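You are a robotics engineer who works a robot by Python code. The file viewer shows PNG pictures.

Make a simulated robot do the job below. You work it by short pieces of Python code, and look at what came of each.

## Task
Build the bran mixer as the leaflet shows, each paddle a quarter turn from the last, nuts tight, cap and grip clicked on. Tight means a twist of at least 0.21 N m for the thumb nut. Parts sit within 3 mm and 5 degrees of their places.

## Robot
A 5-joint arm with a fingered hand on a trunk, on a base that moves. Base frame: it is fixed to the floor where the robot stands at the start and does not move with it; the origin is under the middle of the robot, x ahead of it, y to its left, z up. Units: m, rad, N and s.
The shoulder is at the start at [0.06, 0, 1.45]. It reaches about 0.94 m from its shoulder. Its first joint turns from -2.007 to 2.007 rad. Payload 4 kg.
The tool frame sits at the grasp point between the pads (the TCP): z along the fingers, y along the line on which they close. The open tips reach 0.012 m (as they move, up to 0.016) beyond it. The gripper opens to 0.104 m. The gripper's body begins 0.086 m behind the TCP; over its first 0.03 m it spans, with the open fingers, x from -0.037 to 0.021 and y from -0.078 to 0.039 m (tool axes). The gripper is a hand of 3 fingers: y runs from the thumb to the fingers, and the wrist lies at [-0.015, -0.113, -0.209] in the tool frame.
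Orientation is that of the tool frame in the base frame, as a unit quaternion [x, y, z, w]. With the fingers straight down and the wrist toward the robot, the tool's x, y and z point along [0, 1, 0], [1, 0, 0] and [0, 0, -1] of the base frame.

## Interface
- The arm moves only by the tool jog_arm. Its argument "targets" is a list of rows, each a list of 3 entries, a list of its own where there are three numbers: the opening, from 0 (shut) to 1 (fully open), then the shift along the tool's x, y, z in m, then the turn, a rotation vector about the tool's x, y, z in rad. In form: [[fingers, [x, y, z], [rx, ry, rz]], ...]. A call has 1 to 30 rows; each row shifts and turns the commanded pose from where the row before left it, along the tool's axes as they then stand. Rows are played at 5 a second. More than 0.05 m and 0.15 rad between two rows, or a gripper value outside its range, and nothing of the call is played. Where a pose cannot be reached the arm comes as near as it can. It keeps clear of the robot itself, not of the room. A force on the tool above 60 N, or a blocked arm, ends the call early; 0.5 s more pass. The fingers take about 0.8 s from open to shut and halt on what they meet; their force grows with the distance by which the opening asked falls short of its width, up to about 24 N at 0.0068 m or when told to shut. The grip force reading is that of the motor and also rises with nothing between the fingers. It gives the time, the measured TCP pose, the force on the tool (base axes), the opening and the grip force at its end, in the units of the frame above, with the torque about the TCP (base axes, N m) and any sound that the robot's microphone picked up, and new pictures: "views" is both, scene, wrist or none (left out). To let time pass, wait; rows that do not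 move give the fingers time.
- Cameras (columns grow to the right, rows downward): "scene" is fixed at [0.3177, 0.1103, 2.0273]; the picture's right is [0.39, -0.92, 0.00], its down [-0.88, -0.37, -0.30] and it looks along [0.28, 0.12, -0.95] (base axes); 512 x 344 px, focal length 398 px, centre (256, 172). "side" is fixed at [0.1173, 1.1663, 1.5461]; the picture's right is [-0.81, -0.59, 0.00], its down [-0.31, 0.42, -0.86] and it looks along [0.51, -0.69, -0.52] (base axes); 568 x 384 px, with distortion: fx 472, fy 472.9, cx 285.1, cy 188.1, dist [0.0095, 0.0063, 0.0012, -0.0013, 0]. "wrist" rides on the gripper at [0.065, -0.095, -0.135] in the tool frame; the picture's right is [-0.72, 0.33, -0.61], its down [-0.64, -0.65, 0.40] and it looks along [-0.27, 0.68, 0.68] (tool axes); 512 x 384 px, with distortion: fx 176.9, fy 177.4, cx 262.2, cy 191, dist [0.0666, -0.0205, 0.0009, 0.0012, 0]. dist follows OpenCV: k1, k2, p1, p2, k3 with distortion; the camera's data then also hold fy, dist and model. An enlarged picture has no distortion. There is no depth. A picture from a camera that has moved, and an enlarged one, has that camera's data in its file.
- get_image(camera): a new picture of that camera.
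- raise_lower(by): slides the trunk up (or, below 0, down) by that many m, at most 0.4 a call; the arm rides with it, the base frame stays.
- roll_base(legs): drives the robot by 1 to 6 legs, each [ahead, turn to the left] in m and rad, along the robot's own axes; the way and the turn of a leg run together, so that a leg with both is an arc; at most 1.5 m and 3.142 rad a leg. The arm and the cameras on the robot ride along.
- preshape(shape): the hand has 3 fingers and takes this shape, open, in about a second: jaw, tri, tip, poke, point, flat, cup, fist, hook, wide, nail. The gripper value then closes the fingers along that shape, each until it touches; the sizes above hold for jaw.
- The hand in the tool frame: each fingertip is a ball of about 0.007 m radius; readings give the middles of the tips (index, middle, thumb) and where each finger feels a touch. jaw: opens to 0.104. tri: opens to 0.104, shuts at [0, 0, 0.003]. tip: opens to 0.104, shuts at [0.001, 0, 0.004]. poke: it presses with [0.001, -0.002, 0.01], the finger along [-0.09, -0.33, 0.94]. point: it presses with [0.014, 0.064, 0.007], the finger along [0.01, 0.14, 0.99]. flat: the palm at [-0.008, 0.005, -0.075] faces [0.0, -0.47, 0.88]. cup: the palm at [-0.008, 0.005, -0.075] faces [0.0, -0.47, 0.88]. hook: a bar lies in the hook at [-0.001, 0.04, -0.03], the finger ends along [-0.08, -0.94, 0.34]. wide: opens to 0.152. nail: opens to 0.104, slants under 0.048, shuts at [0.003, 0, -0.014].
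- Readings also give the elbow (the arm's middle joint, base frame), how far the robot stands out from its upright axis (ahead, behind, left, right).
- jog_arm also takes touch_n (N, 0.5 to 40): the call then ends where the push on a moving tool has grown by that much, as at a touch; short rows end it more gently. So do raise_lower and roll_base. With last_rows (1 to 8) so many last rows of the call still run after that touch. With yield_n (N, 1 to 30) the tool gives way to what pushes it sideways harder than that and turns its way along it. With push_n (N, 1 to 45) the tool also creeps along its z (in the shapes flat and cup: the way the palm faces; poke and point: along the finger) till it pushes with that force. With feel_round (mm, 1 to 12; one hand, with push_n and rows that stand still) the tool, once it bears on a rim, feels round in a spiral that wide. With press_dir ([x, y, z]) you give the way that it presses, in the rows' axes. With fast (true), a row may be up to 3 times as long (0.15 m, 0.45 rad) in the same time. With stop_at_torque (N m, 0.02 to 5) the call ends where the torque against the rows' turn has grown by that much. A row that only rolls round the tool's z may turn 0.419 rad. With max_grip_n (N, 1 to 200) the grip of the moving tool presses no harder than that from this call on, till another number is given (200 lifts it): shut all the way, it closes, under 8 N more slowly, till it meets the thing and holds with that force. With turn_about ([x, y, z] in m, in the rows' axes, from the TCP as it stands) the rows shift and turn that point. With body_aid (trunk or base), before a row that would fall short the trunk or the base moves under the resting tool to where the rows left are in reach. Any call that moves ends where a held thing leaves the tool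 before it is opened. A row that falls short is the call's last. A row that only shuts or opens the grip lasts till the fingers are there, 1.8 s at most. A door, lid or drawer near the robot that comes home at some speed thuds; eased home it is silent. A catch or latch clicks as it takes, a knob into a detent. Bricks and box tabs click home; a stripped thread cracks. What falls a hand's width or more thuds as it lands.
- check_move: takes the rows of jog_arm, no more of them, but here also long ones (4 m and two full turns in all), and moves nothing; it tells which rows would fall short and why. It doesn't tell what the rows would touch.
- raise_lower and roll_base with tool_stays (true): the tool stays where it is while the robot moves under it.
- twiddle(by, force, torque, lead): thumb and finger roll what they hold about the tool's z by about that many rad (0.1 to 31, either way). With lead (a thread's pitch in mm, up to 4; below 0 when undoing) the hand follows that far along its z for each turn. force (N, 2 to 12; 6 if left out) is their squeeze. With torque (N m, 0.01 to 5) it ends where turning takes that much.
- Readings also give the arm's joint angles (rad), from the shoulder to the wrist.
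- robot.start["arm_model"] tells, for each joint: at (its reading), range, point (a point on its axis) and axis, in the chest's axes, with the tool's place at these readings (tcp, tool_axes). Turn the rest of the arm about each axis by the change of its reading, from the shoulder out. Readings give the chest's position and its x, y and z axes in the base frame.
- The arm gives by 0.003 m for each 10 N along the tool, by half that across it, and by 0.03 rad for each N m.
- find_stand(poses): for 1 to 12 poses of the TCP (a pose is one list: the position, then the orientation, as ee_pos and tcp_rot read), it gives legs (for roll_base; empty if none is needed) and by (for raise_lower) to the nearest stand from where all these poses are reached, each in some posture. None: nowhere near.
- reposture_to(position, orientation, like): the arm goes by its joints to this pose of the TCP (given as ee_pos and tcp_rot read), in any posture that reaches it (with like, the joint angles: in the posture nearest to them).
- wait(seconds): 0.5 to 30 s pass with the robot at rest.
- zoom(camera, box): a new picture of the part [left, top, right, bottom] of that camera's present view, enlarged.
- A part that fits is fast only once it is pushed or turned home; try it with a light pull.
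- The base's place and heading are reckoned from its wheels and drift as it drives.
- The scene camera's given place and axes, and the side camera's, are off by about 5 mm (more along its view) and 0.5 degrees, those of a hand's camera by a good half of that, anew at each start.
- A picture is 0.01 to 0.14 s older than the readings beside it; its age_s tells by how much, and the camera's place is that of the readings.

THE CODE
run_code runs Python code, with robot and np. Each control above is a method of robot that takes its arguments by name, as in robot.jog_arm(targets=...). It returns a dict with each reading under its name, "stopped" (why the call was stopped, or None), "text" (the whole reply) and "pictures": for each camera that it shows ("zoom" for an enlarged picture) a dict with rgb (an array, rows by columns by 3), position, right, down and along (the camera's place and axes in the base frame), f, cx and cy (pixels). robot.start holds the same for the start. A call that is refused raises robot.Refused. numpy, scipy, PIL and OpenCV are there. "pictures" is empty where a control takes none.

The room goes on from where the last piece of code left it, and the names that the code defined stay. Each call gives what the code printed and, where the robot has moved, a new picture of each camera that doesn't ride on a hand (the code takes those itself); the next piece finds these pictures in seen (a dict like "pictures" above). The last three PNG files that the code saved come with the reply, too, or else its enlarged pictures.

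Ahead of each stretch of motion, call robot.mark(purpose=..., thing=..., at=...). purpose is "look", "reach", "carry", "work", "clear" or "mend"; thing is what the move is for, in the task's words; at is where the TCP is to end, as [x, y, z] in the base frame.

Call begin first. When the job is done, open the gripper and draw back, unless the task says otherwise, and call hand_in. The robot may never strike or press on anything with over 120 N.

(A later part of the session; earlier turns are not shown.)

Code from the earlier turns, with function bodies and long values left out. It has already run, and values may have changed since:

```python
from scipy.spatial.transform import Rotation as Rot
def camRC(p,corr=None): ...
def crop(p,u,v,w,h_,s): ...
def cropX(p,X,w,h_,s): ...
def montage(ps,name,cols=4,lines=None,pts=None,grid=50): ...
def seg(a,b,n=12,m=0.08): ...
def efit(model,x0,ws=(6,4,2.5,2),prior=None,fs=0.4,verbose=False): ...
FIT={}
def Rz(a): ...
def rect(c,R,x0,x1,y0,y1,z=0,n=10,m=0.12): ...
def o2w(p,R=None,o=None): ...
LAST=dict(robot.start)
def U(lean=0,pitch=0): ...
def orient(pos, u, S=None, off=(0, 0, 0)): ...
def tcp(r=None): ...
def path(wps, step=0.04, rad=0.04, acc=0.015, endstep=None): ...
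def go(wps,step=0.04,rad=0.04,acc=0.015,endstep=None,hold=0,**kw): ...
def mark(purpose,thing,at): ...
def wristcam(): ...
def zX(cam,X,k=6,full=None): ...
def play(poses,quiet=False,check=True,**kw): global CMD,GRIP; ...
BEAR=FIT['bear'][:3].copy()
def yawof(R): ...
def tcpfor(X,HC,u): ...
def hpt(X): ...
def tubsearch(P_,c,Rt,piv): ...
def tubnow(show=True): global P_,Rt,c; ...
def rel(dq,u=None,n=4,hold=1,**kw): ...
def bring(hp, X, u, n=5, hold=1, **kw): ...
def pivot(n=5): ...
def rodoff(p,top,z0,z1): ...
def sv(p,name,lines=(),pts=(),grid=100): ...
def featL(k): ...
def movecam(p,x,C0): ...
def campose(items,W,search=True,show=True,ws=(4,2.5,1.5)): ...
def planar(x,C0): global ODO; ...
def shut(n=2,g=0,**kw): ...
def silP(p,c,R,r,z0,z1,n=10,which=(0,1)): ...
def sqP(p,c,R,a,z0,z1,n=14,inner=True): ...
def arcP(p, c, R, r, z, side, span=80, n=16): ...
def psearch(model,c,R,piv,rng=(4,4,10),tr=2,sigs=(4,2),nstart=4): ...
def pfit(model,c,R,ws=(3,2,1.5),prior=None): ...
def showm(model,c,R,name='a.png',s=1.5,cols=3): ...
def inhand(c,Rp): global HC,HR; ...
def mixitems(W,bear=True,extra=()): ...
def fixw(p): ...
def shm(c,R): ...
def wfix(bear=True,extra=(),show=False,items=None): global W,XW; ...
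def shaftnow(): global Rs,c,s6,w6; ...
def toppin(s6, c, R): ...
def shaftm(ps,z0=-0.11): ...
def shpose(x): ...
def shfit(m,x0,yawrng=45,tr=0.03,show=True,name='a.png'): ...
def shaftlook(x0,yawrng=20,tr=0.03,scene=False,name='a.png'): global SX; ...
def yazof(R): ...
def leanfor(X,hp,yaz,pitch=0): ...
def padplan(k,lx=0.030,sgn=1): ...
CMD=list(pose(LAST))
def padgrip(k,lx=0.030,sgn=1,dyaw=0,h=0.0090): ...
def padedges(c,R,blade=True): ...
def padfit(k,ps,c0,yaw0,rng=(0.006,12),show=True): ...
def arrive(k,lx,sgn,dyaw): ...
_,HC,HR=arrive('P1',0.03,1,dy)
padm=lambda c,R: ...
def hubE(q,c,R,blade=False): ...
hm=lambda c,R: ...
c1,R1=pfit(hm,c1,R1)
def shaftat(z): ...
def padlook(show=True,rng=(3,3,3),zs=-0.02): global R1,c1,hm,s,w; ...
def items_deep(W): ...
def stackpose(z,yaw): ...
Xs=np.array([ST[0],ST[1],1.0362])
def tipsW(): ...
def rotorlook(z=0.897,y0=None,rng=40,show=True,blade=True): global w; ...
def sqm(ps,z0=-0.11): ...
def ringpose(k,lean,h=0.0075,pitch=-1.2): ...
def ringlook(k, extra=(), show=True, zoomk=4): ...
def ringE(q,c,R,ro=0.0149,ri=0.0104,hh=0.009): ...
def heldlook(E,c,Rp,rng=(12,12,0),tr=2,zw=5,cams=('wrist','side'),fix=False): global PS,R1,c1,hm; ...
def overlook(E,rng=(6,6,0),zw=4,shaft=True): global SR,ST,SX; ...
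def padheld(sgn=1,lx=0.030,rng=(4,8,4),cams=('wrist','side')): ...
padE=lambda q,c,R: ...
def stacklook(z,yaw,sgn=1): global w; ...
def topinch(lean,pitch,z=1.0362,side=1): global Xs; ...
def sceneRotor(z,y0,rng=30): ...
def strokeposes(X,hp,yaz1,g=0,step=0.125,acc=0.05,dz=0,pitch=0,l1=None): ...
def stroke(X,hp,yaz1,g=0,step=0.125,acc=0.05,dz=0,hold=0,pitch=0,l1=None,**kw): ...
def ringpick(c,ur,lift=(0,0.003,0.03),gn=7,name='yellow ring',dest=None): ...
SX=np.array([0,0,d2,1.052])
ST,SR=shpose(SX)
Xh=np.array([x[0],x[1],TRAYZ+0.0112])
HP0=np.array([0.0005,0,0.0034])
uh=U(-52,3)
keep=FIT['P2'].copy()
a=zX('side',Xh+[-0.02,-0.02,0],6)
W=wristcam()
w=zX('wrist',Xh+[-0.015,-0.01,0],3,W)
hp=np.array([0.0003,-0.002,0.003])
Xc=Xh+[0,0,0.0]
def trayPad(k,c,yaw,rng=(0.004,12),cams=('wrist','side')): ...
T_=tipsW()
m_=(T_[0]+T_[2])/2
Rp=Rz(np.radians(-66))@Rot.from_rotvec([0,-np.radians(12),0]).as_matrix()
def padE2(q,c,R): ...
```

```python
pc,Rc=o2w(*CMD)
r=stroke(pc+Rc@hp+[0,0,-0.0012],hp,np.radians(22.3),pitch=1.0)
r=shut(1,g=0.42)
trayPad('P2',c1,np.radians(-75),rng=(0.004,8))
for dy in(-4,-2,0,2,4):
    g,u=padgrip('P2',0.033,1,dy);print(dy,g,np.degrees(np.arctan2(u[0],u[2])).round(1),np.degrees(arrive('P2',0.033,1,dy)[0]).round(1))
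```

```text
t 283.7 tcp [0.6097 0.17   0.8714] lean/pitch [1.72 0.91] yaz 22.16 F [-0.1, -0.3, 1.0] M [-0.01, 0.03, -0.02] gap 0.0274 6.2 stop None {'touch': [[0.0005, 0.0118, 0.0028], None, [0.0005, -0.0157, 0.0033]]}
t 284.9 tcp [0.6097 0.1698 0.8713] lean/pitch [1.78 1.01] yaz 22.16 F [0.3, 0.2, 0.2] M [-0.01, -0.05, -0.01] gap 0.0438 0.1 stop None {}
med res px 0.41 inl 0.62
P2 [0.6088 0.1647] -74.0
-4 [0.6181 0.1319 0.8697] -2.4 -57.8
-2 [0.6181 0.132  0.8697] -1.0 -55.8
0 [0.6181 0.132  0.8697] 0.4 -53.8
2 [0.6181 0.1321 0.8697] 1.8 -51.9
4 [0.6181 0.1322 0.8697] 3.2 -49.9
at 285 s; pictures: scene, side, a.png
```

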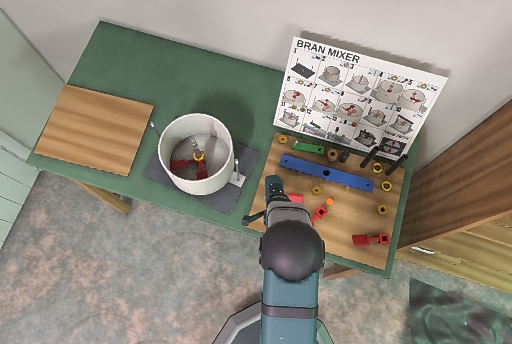

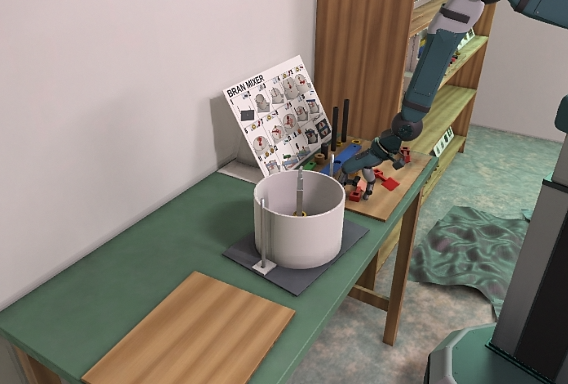

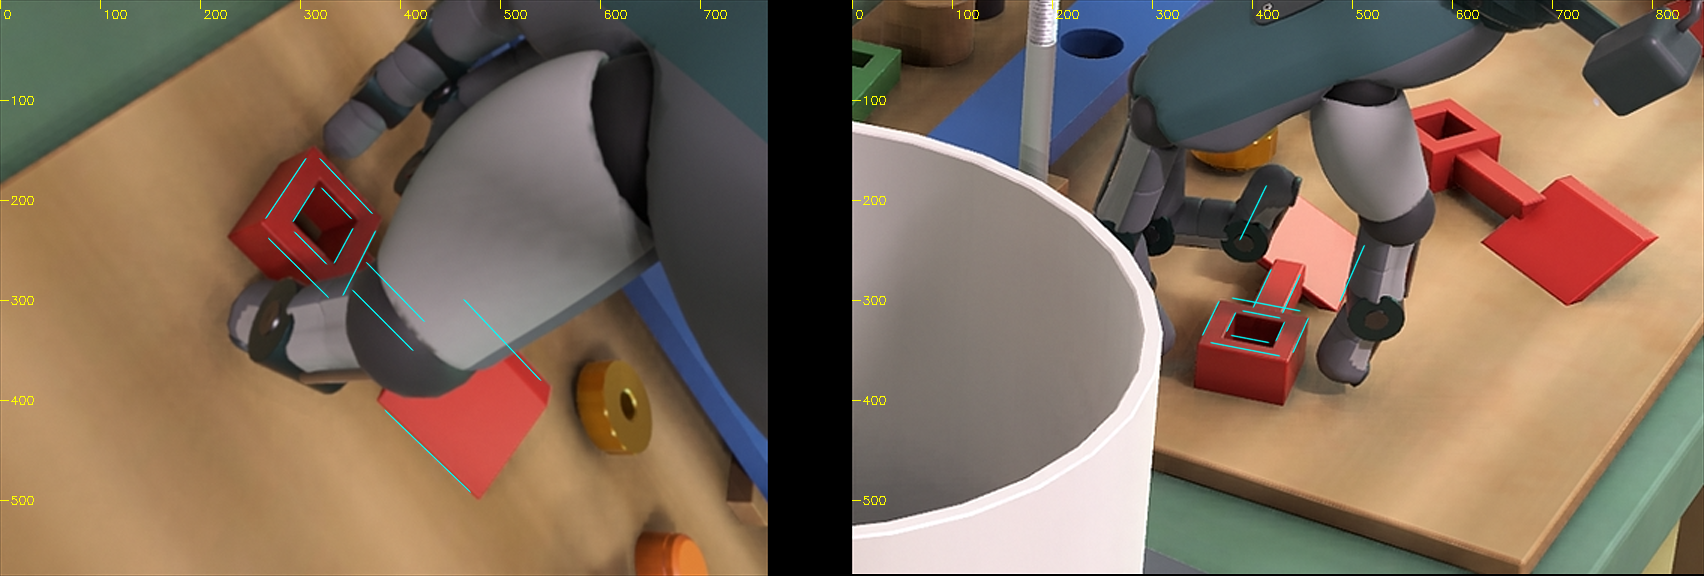

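```python
FIT['P2'][1]+=0.0008
g,ug=padgrip('P2',0.032,1,-3.5,h=0.0092)
mark('reach','paddle 3',g)
r=bring(np.zeros(3),g,ug,n=4,hold=0)
T_=tipsW();print(T_[0],T_[2])
r=shut(2,g=0,max_grip_n=10)
print(LAST['fingertips'])
mark('carry','paddle 3',[0.644,0.385,0.943])
r=rel([0,0.0,0.04],n=4,hold=0)
padheld(lx=0.032)
def arrivals():
  for dl in(-3,-2,-1,0,1,2):
    u=-HR[:,2];l0=np.degrees(np.arctan2(u[0],u[2]));u=U(l0+dl,np.degrees(np.arcsin(u[1])));R=orient(ST+[0,0,0.02],u,None,HC);print(round(l0+dl,1),np.degrees(yawof(R@HR)).round(1))
arrivals()
```

```text
t 286.2 tcp [0.6177 0.1346 0.8689] lean/pitch [-2.18 -0.16] yaz 12.5 F [-0.2, 0.6, 0.7] M [0.0, 0.01, 0.03] gap 0.0444 0.1 stop None {}
[0.6457 0.1404 0.8654] [0.5878 0.1285 0.8651]
t 289.1 tcp [0.6179 0.1344 0.8687] lean/pitch [-2.18 -0.16] yaz 12.43 F [-0.7, 0.0, -1.2] M [-0.02, 0.02, -0.02] gap 0.0091 10.4 stop None {'touch': [[0.0008, 0.0055, 0.0033], None, [0.0001, -0.0036, 0.0031]]}
[[0.0007, 0.0109, 0.0033], [-0.0079, -0.0037, -0.054], [-0.0001, -0.0086, 0.003]]
t 290.2 tcp [0.6172 0.1329 0.9094] lean/pitch [-2.18 -0.16] yaz 12.43 F [1.0, 0.2, -0.6] M [0.0, 0.04, 0.0] gap 0.0091 9.9 stop None {'touch': [[0.0016, 0.0059, 0.0032], None, [0.0005, -0.0041, 0.0044]]}
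med res px 0.31 inl 0.8
c [0.6085 0.166  0.9122] up [-0.0017  0.0195  0.9998] yaw -73.64 | in hand [ 0.0343 -0.0013 -0.0015] lean/pitch [-3.3 -0.3] yaw -86.06
-6.3 -59.2
-5.3 -57.8
-4.3 -56.5
-3.3 -55.1
-2.3 -53.7
-1.3 -52.3
at 290 s; pictures: scene, side, a.png
```

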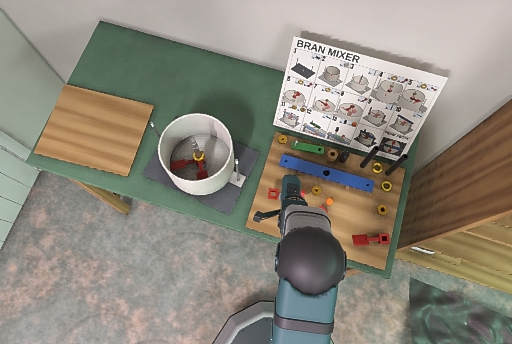

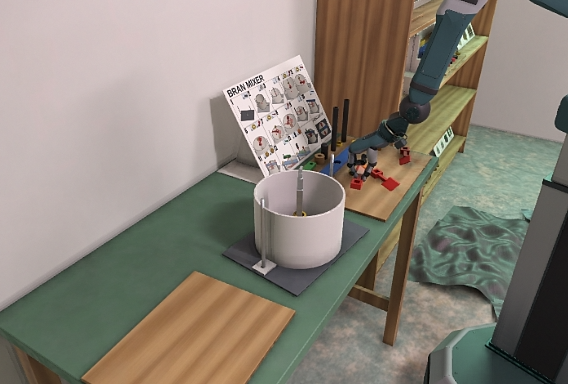

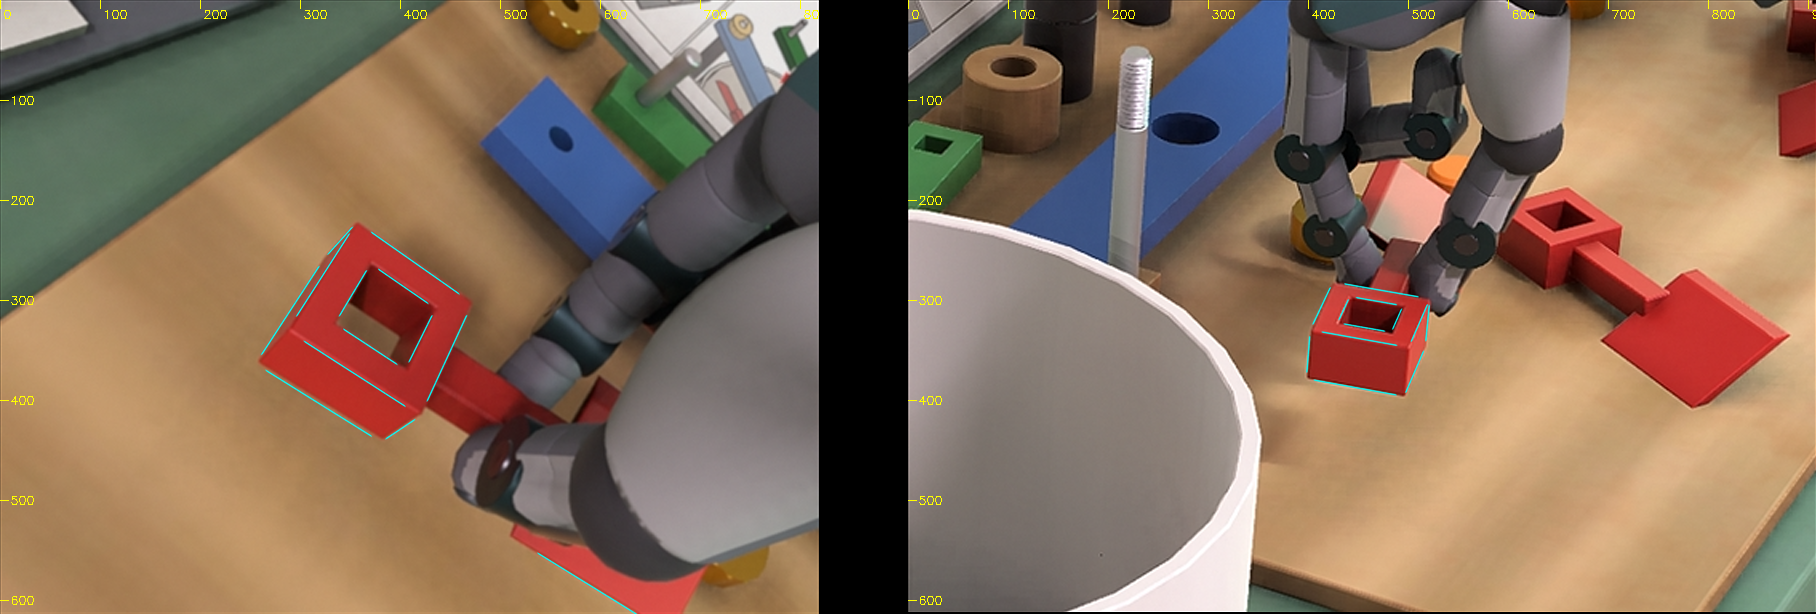

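```python
u2=U(-3.4,-0.6);q=tcpfor(ST+[0,0,0.008],hpt([0,0,-0.016]),u2);p0=o2w(*CMD)[0]
r=go([(p0+[0.003,0.01,0.13],u2),([0.635,0.25,1.095],u2),(q+[0,-0.018,0.012],u2),(q+[0,-0.0018,0],u2)],step=0.04,rad=0.06,acc=0.012,endstep=0.006,hold=0)
overlook(padE,rng=(3,6,6),zw=3);SX[3]=1.052;ST,SR=shpose(SX)
```

```text
t 293.3 tcp [0.6444 0.3812 1.0741] lean/pitch [-3.47 -0.53] yaz 30.75 F [-0.8, 0.5, -0.6] M [-0.01, -0.03, 0.0] gap 0.0066 10.6 stop None {'touch': [[0.0012, 0.0067, 0.0039], None, [0.001, -0.0043, 0.0026]]}
med res px 0.38 inl 0.6
camera shift mm [0.2343 1.1214 0.2505] rot deg [-0.1542  0.0165  0.0933]
med res px 0.23 inl 0.8
c [0.6268 0.4106 1.0778] up [0.0375 0.0507 0.998 ] yaw -57.91 | in hand [ 0.0344  0.     -0.0016] lean/pitch [-4.87 -3.87] yaw -88.66
med res px 0.41 inl 0.63
shaft top [0.6267 0.4108 1.052 ] off mm [ 0.3192 -0.4647] tilt deg [ 0.1  -0.14] yaw -145.9
part - shaft axis mm [ 0.1006 -0.0584  0.    ]
at 293 s; pictures: scene, side, a.png, b.png
```

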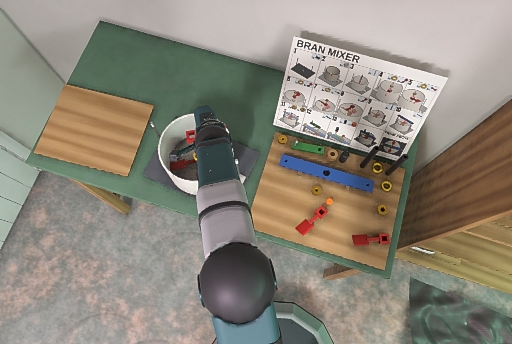

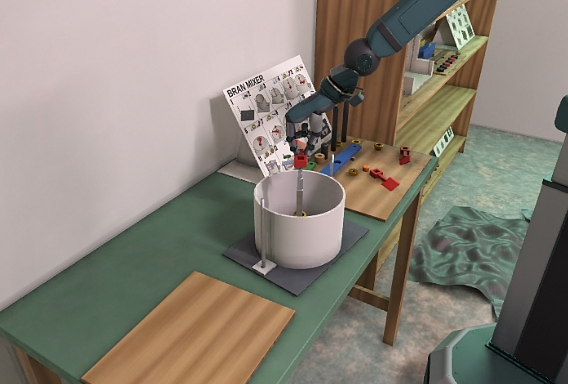

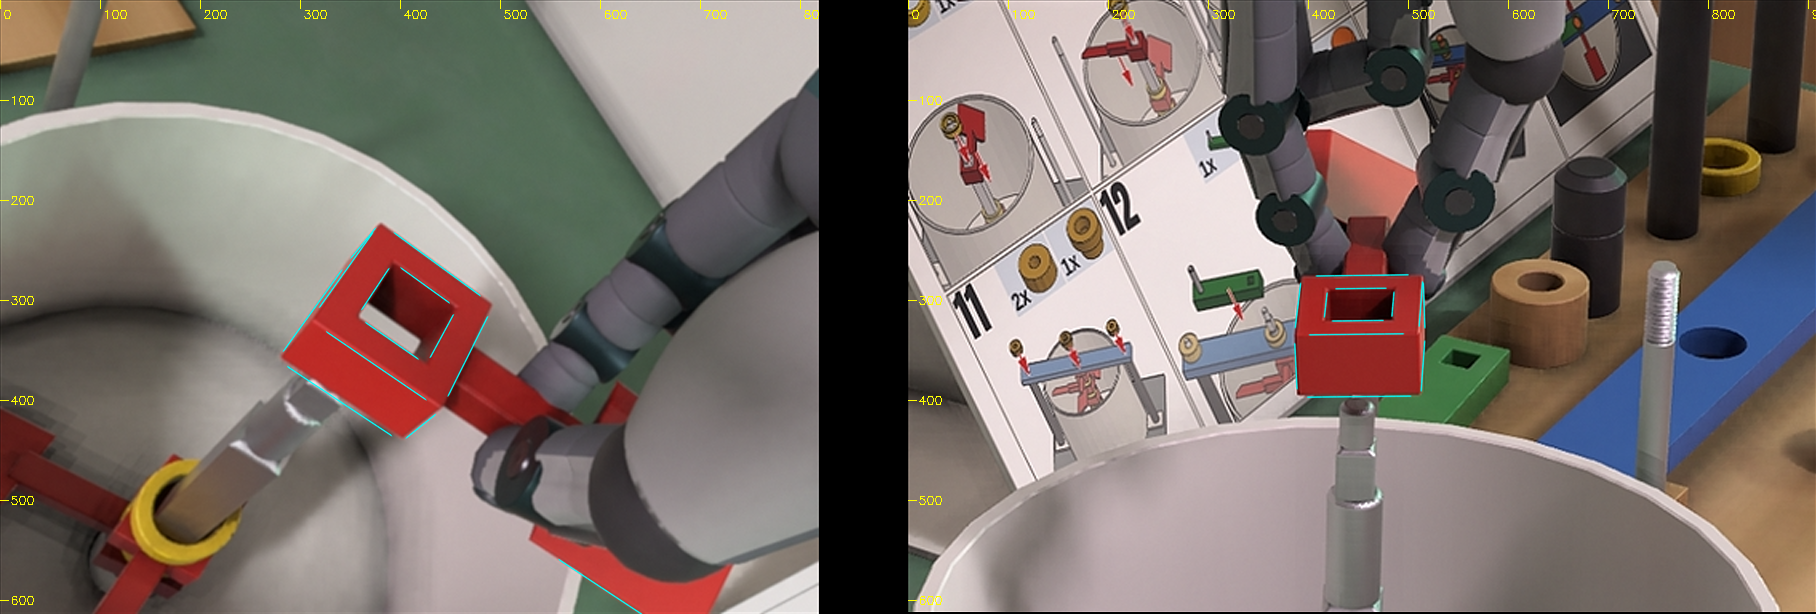

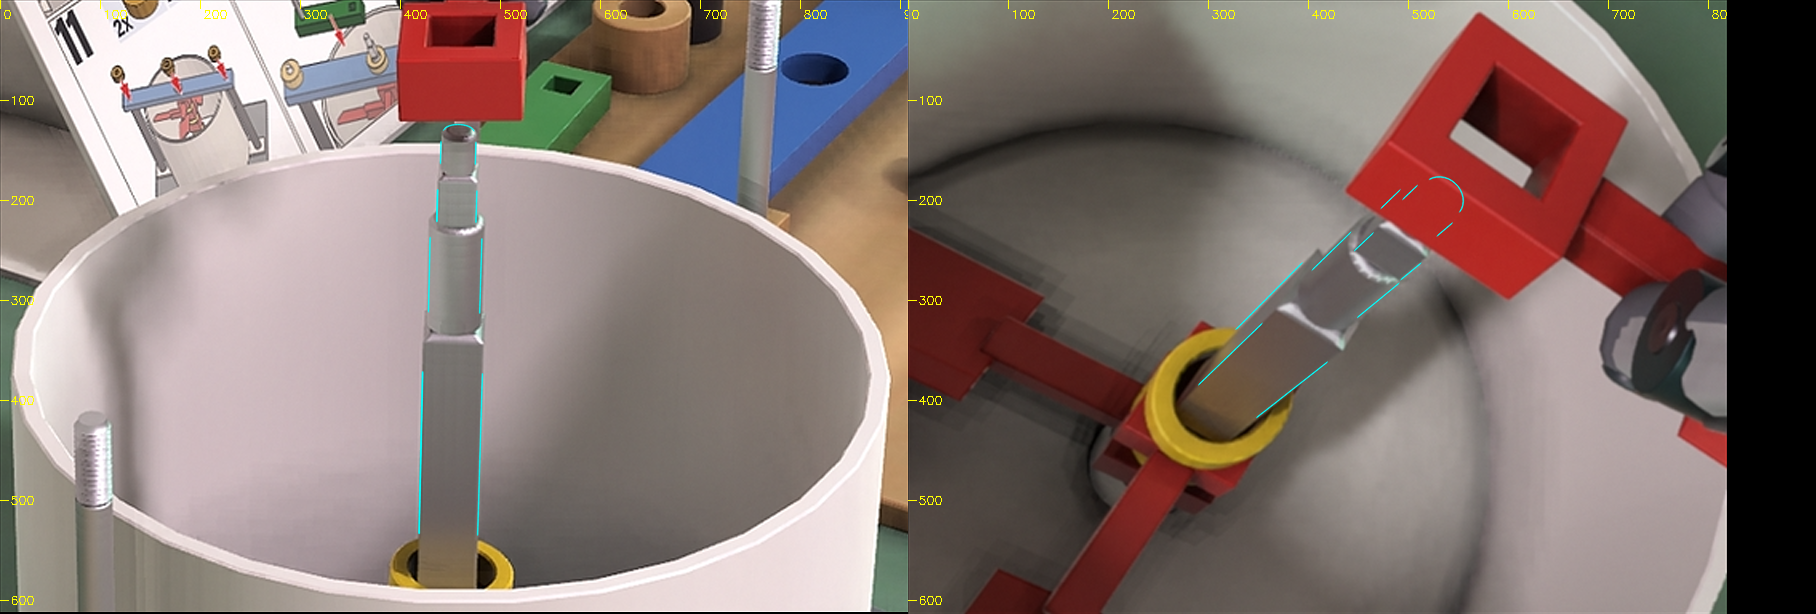

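```python
u2=U(-3.5,-3.1)
r=bring(hpt([0,0,-0.008]),shaftat(1.060),u2,n=2,hold=0)
r=rel([0,0,-0.048],n=6,hold=0)
overlook(padE,rng=(3,6,6),zw=3,shaft=False);print('bottom',(c1-0.016*R1[:,2]-shaftat(1.0))*1000)
```

```text
t 294.2 tcp [0.644  0.3804 1.0656] lean/pitch [-3.36 -3.37] yaz 31.02 F [-0.2, 0.2, 0.0] M [0.03, 0.01, 0.0] gap 0.0066 10.2 stop None {'touch': [[0.0014, 0.0062, 0.0047], None, [0.001, -0.0042, 0.0031]]}
t 295.9 tcp [0.6444 0.3804 1.016 ] lean/pitch [-3.36 -3.37] yaz 31.02 F [0.6, 0.6, 0.5] M [0.0, -0.01, 0.01] gap 0.0066 10.0 stop None {'touch': [[0.0009, 0.0061, 0.0038], None, [0.0009, -0.0044, 0.0033]]}
med res px 0.46 inl 0.59
camera shift mm [ 0.6364 -1.0429 -0.9538] rot deg [ 0.0184 -0.1864 -0.0548]
med res px 0.29 inl 0.73
c [0.6273 0.4107 1.0192] up [-0.0118  0.0228  0.9997] yaw -57.85 | in hand [ 0.0349  0.0012 -0.0011] lean/pitch [-4.83 -3.47] yaw -88.87
part - shaft axis mm [ 0.6345 -0.0955  0.    ]
bottom [ 0.8564 -0.5091  3.1672]
at 296 s; pictures: scene, side, a.png
```

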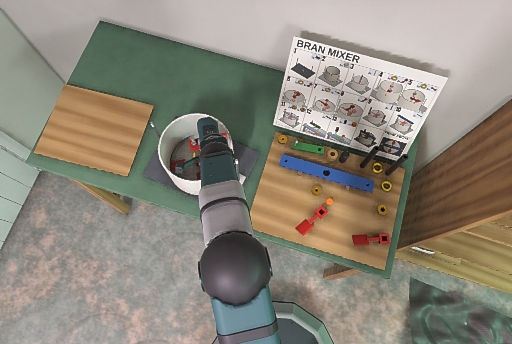

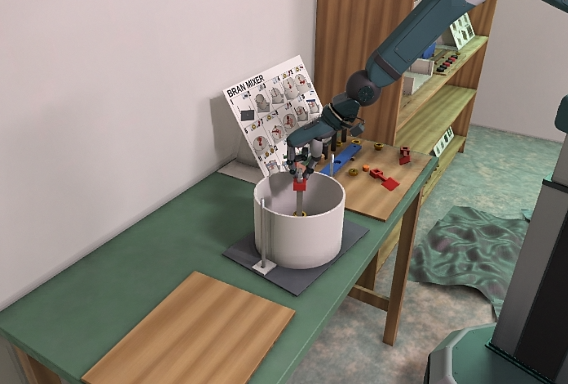

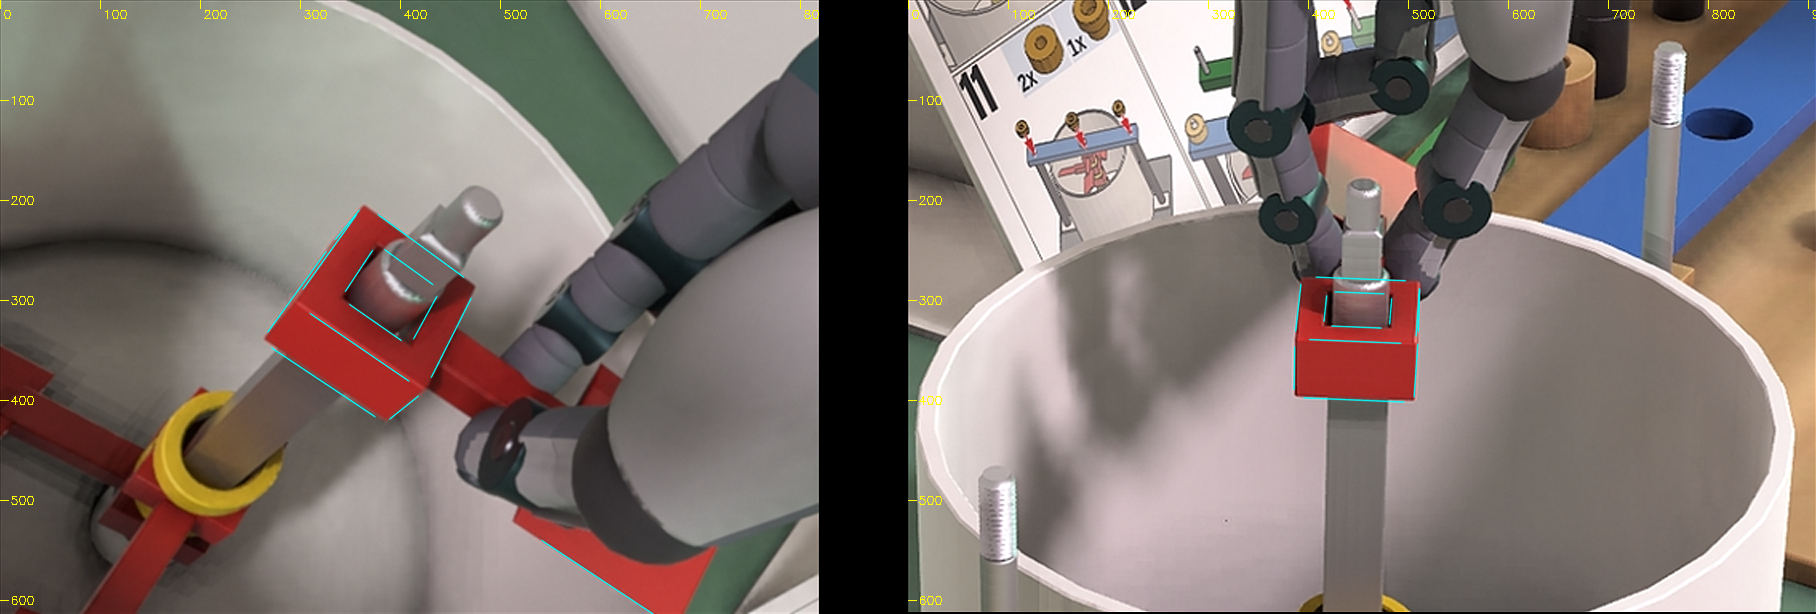

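```python
r=rel([-0.0005,0.0003,-0.013],n=4,hold=0)
overlook(padE,rng=(6,6,4),zw=3,shaft=False);print('bottom',(c1-0.016*R1[:,2]-shaftat(1.0))*1000)
tilt=np.degrees(np.arccos(R1[2,2]));print('tilt',tilt)
if tilt<4.5 and c1[2]<1.0095:
    r=rel([0,0,0.9478-c1[2]],n=7,hold=0,touch_n=3.5)
    mark('clear','paddle 3',[0.645,0.382,1.06])
    r=shut(1,g=0.24)
    stacklook(0.947,np.radians(-57))
```

```text
t 297.0 tcp [0.6435 0.3813 1.0028] lean/pitch [-3.46 -3.31] yaz 30.77 F [0.0, 1.0, -0.7] M [0.01, 0.05, -0.02] gap 0.0087 10.1 stop None {'touch': [[0.0015, 0.0064, 0.0027], None, [0.0008, -0.0037, 0.0028]]}
med res px 0.46 inl 0.57
camera shift mm [0.8782 0.6726 0.1524] rot deg [ 0.0344 -0.0662  0.0293]
Traceback (most recent call last):
  File "code112", line 11, in heldlook
    c1,R1=psearch(hm,c,Rp,c,rng=rng,tr=tr,nstart=2);c1,R1=pfit(hm,c1,R1,prior=lambda x:np.r_[(x[:3]-c)/0.004,x[3:]/0.2])
                                                          ~~~~^^^^^^^^^^^^^^^^^^^^^^^^^^^^^^^^^^^^^^^^^^^^^^^^^^^^^^^^^^
  File "code68", line 33, in pfit
    return TR(efit(lambda x:model(*TR(x,R)),[*c,0,0,0],ws=ws,verbose=True,prior=pr),R)
              ~~~~^^^^^^^^^^^^^^^^^^^^^^^^^^^^^^^^^^^^^^^^^^^^^^^^^^^^^^^^^^^^^^^^^
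  File "code12", line 35, in efit
    s=least_squares(f,x,loss='cauchy',f_scale=max(fs,w/5),x_scale='jac');x=s.x
  File "code12", line 32, in f
    r=[(((proj(p,Q)-e)*n).sum(1))*wt for (p,Q),(e,n,wt) in zip(model(x),E)]
          ~~~~~~~~~^~
ValueError: operands could not be broadcast together with shapes (5,2) (8,2)
at 297 s; pictures: scene, side, 1012_zoom.png, 1013_zoom.png, 1014_zoom.png
```

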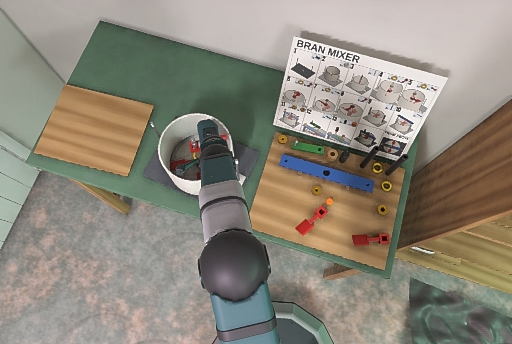

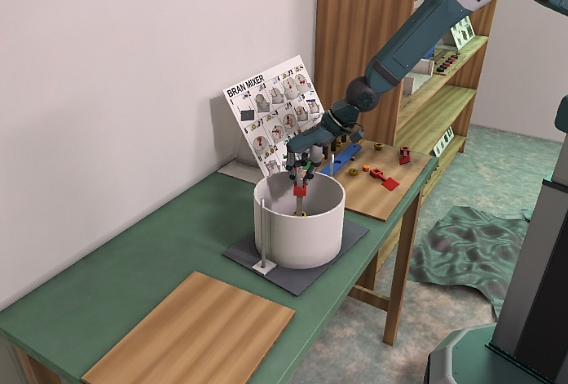

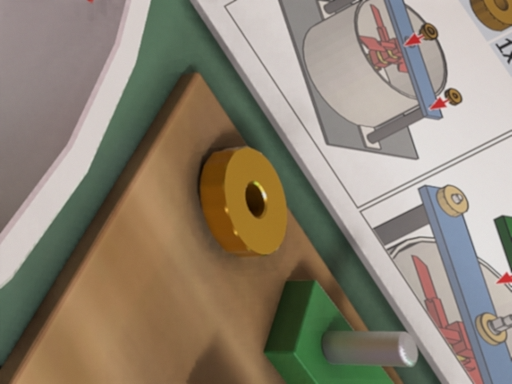

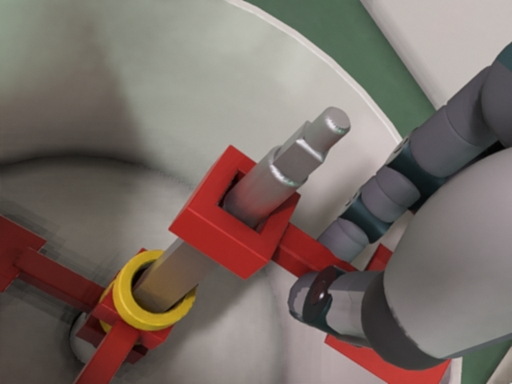

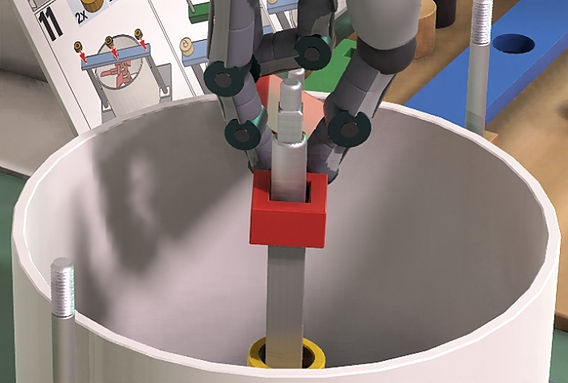

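```python
def hubE(q,c,R,blade=False):
    if '_v' not in q:q['_v']=(camRC(q)[1]-c)@R
    v=q['_v'];a=0.0139
    L=[Q for b in(a,0.0076) for Q in rect(c,R,-b,b,-b,b,n=6)]
    if v[0]<-a-0.01:L.append(seg(c+R@[-a,-a,-0.016],c+R@[-a,a,-0.016],8))
    if v[1]>a+0.01:L.append(seg(c+R@[-a,a,-0.016],c+R@[a,a,-0.016],8))
    if v[1]<-a-0.01:L.append(seg(c+R@[-a,-a,-0.016],c+R@[a,-a,-0.016],8))
    L+=sqP(q,c,R,a,-0.001,-0.015,5,False)
    if blade:L+=[seg(c+R@[0.05,-0.0168,-0.0152],c+R@[0.0896,-0.0168,-0.0152],10)]
    return L
overlook(padE,rng=(6,6,4),zw=3,shaft=False);print('bottom',(c1-0.016*R1[:,2]-shaftat(1.0))*1000)
tilt=np.degrees(np.arccos(R1[2,2]));print('tilt',tilt)
if tilt<4.5 and c1[2]<1.0095:
    r=rel([0,0,0.9478-c1[2]],n=7,hold=0,touch_n=3.5)
    mark('clear','paddle 3',[0.645,0.382,1.06])
    r=shut(1,g=0.24)
    stacklook(0.947,np.radians(-57))
```

```text
med res px 0.46 inl 0.57
camera shift mm [0.8809 0.679  0.1617] rot deg [ 0.0329 -0.0641  0.0287]
med res px 0.3 inl 0.77
c [0.6256 0.4113 1.0069] up [-0.0626  0.0465  0.997 ] yaw -57.26 | in hand [ 0.0351  0.0002 -0.002 ] lean/pitch [-7.59 -1.58] yaw -88.03
part - shaft axis mm [-1.0239  0.3978  0.    ]
bottom [-0.0096 -0.363  -9.022 ]
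tilt 4.472939007543018
t 300.1 tcp [0.643  0.3821 0.9437] lean/pitch [-3.46 -3.31] yaz 30.77 F [-0.7, 0.7, 0.3] M [-0.03, 0.01, 0.01] gap 0.0087 9.8 stop None {'touch': [[0.0014, 0.0066, 0.0036], None, [0.0012, -0.0034, 0.0032]]}
t 301.4 tcp [0.643  0.3821 0.9441] lean/pitch [-3.46 -3.31] yaz 30.77 F [0.2, -0.4, 0.6] M [-0.01, -0.01, 0.02] gap 0.0272 0.0 stop None {}
med res px 0.53 inl 0.56
hub top 0.9493 dir -57.4 [-1.3439 -1.0797]
at 301 s; pictures: scene, side, a.png
```

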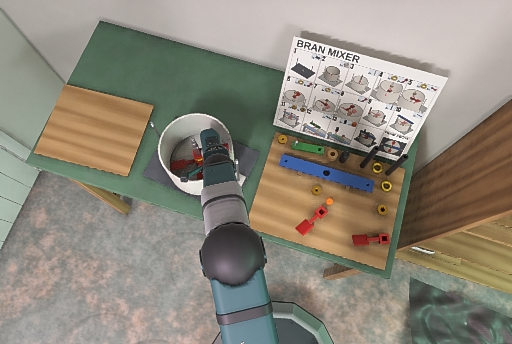

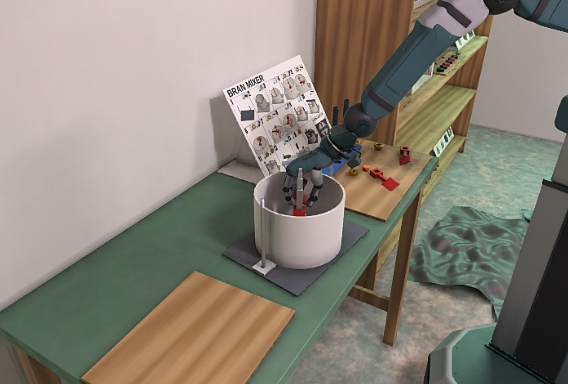

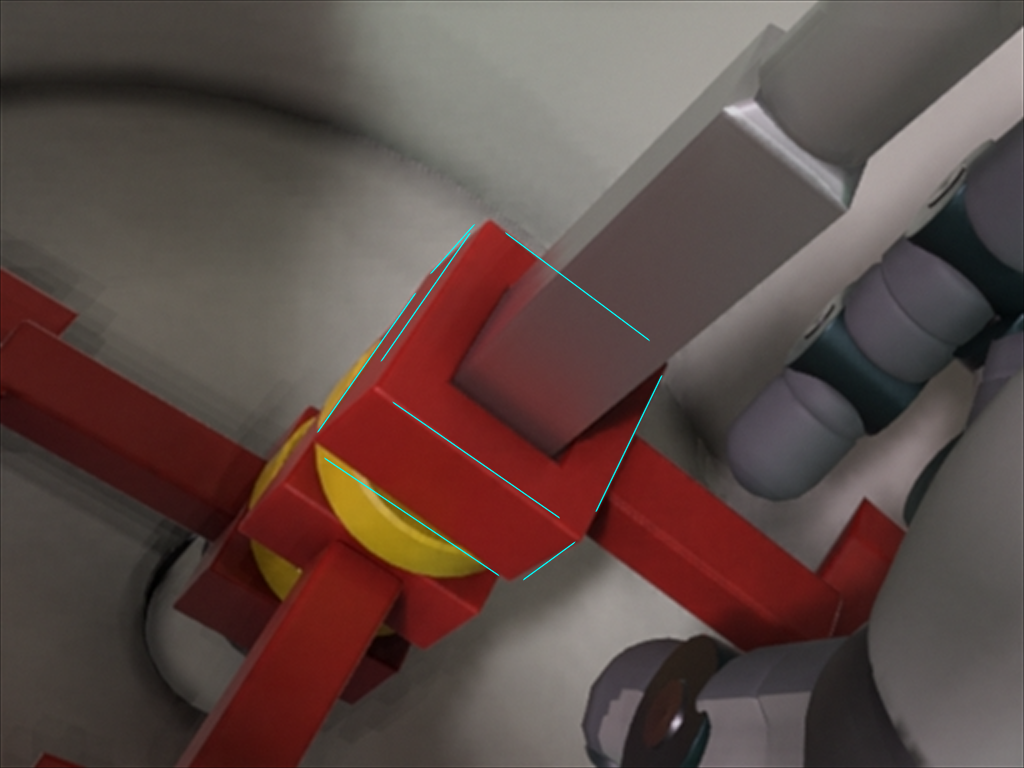

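```python
s=zX('side',np.array([BEAR[0],BEAR[1],0.96]),6)
def sidez(s,z0,yaw):
    P=lambda x:(np.array([BEAR[0]+x[2],BEAR[1]+x[3],x[0]]),Rz(x[1]))
    E=lambda x:rect(*P(x),-0.0139,0.0139,-0.0139,0.0139,n=8)
    xx=efit(lambda x:[(s,Q) for Q in E(x)],[z0,yaw,0,0],ws=(5,3,2),verbose=True,prior=lambda x:x[2:]/0.0003)
    print(xx[0],np.degrees(xx[1]),xx[2:]*1000);return E(xx)
L=sidez(s,0.948,np.radians(-57))
q=cropX(s,np.array([BEAR[0],BEAR[1],0.945]),200,140,5)
sv(q,'a.png',lines=rect(np.array([BEAR[0],BEAR[1],0.947]),Rz(np.radians(-57)),-0.0139,0.0139,-0.0139,0.0139),grid=0)
w=zX('wrist',np.array([BEAR[0],BEAR[1],0.93]),6);sv(crop(w,256,192,512,384,2),'b.png',grid=0);
```

```text
med res px 0.17 inl 0.82
0.9493130249463231 -57.50896461380642 [-0.39   -0.0238]
at 301 s; pictures: a.png, b.png
```

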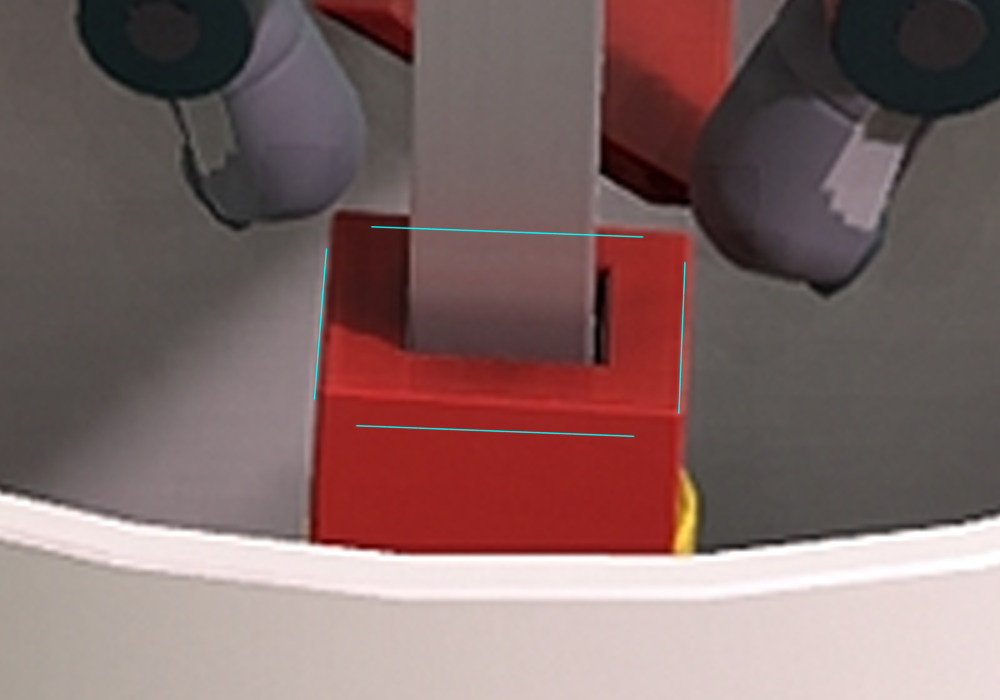

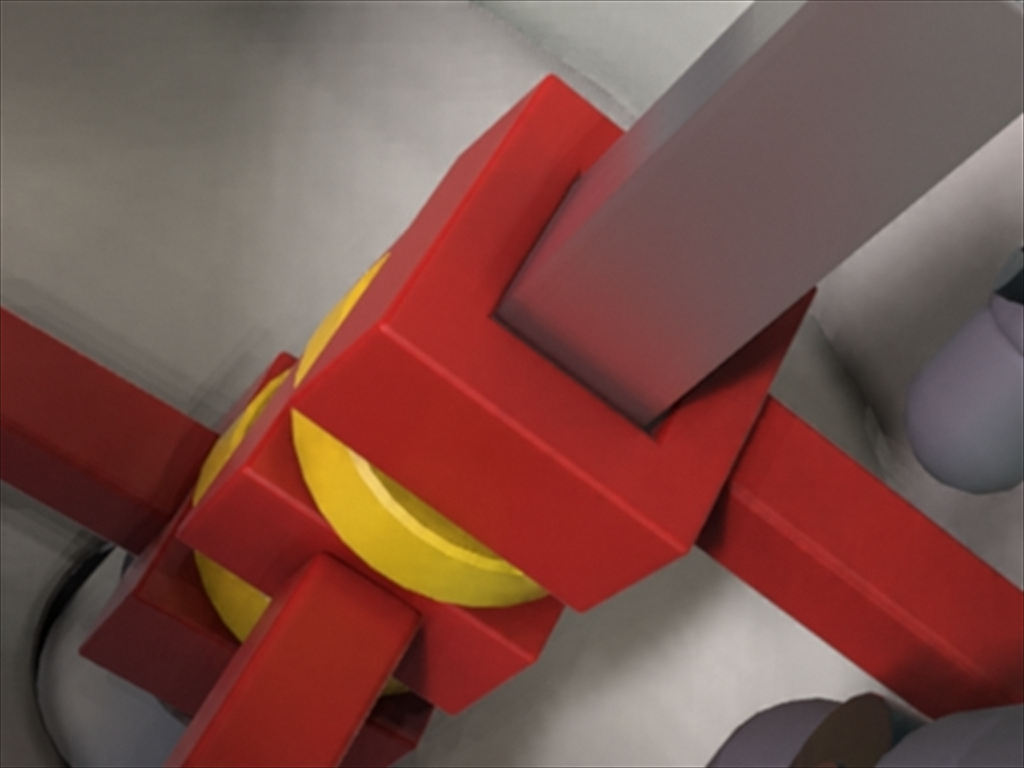

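```python
p,R=tcp();ey=R[:,1]*[1,1,0];ey/=np.linalg.norm(ey)
mark('work','paddle 3',p+ey*0.027)
r=rel(ey*0.027,n=5,hold=0,g=0.27,touch_n=4)
d3=rotorlook(0.948,np.radians(-32),20)
```

```text
t 303.1 tcp [0.6681 0.3957 0.9445] lean/pitch [-3.34 -3.11] yaz 30.93 F [-0.9, 0.0, -0.1] M [-0.03, 0.0, -0.02] gap 0.03 0.1 stop None {'touch': [None, None, [0.0037, -0.0152, 0.0035]]}
med res px 0.2 inl 0.79
paddle dir -35.4 off mm [2.1925 0.5606]
at 303 s; pictures: scene, side, a.png
```

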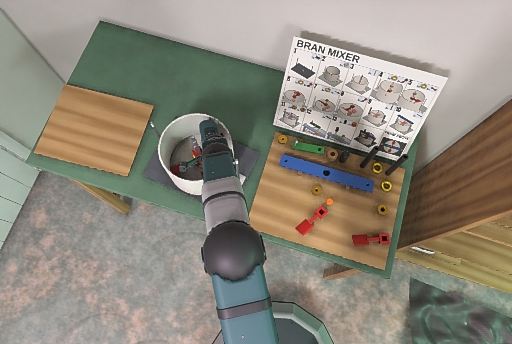

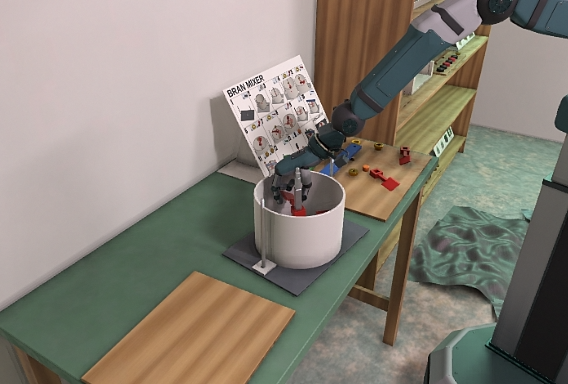

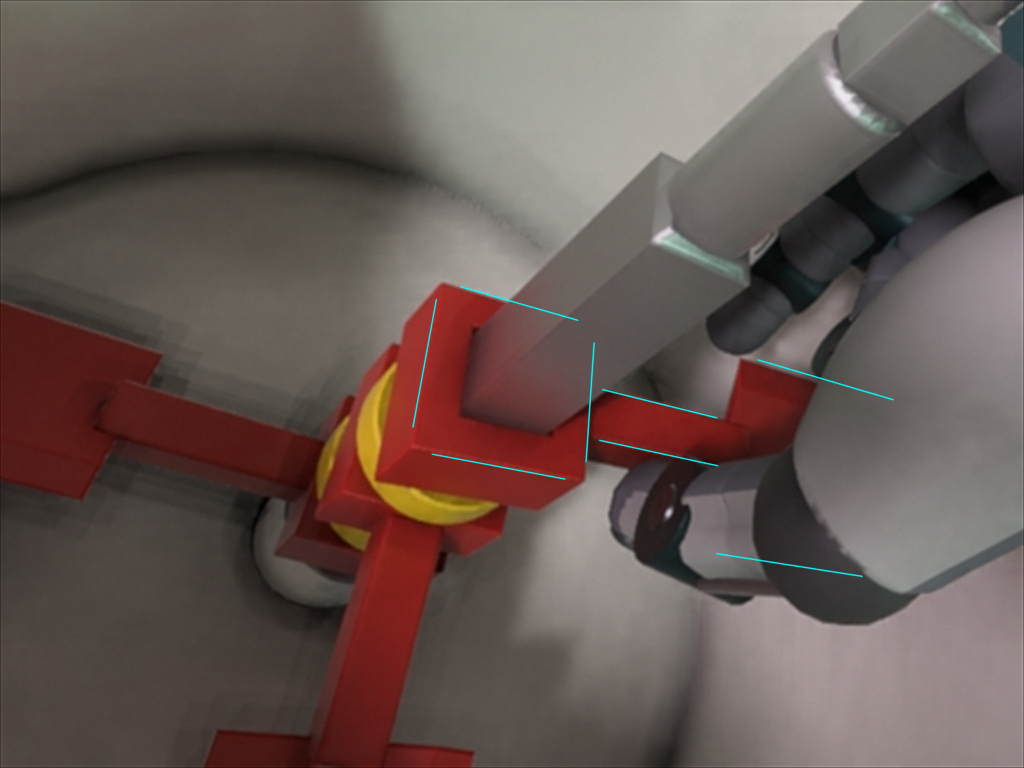

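```python
W=wristcam()
ps=[zX('side',BEAR+[0,0,0.135],6),zX('wrist',BEAR+[0,0,0.125],2.5,W)]
SX=shfit(shaftm(ps,z0=-0.095),[0.015,0.012,np.radians(-37),1.052],6,0.02);SX[3]=1.052;ST,SR=shpose(SX)
for pt in(13,18):print(pt,[(l,round(float(np.degrees(yazof(orient(Xs,U(l,pt),None,HP0)))),1)) for l in(-52,-45,30,40,45,50,55)])
print(np.degrees(arrive('P5',0.030,-1,0)[0]),padgrip('P5',0.030,-1,0))
```

```text
med res px 0.24 inl 0.74
shaft top [0.6329 0.4129 1.0523] off mm [6.5183 1.7253] tilt deg [2.02 0.54] yaw -39.92
13 [(-52, -16.6), (-45, -14.6), (30, 84.4), (40, 90.9), (45, 93.1), (50, 94.8), (55, 96.1)]
18 [(-52, -19.8), (-45, -18.5), (30, 90.0), (40, 95.6), (45, 97.3), (50, 98.5), (55, 99.3)]
170.42075939400854 (array([ 0.6042, -0.151 ,  0.8696]), array([0.5721, 0.    , 0.8202]))
at 303 s; pictures: a.png
```

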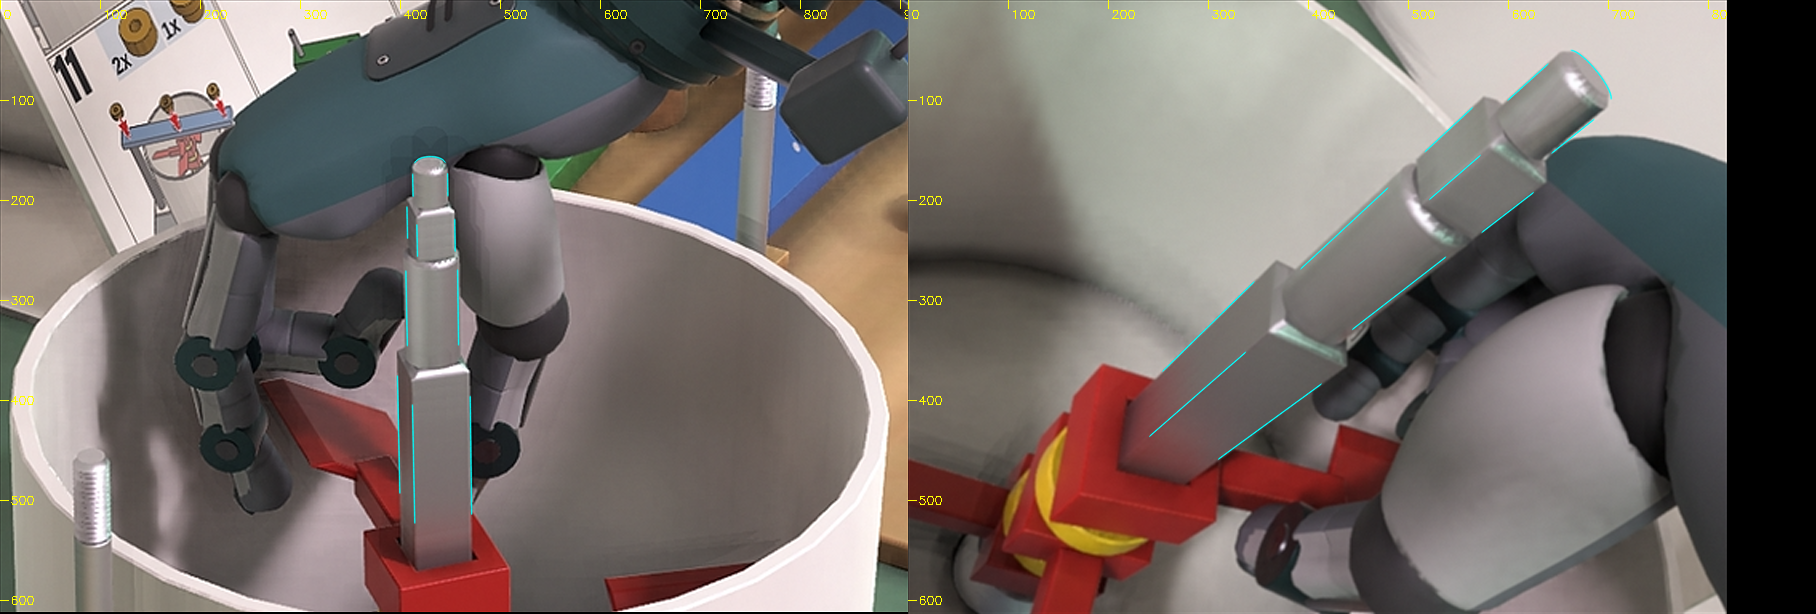

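```python
p0,R0=o2w(*CMD);u0=R0.T@[0,0,-1.]
Xs=np.array([BEAR[0]+0.001,BEAR[1],1.0362]);us=U(-49,16);qs=tcpfor(Xs,HP0,us);um=u0+(us-u0)*0.3
mark('reach','shaft',qs)
ps=path([(p0+[-0.003,-0.002,0.02],u0,0.28),([p0[0]-0.004,p0[1]-0.002,1.070],u0+(us-u0)*0.1,0.28),(tcpfor(Xs+[0,0,0.032],HP0,um),um,0.28),(qs+[0,0,0.014],us,0.28),(qs,us,0.28)],step=0.046,rad=0.012,acc=0.014,endstep=0.008)
r=play(ps)
def shaftNow(yaw,rng=5,name='a.png'):
    global SX,ST,SR
    W=wristcam();ps=[zX('side',BEAR+[0,0,0.115],6),zX('wrist',BEAR+[0,0,0.13],4,W)]
    SX=shfit(sqm(ps,z0=-0.095),[0,0,yaw,1.052],rng,0.035,name=name);SX[3]=1.052;ST,SR=shpose(SX)
shaftNow(np.radians(-39))
T_=tipsW();print((shaftat(1.0362)-(T_[0]+T_[2])/2)*1000,T_)
```

```text
t 306.4 tcp [0.6269 0.4085 1.04  ] lean/pitch [-48.86  15.94] yaz -17.95 F [-0.8, 0.1, -0.6] M [-0.03, 0.01, 0.0] gap 0.03 0.1 stop None {}
med res px 0.14 inl 0.66
shaft top [0.6306 0.4145 1.0519] off mm [4.2093 3.2516] tilt deg [1.31 1.01] yaw -39.99
[ 3.7438  2.6846 -1.8159] [array([0.6464, 0.4056, 1.0317]), array([0.617 , 0.3687, 1.0642]), array([0.6065, 0.4174, 1.0443])]
at 306 s; pictures: scene, side, a.png
```

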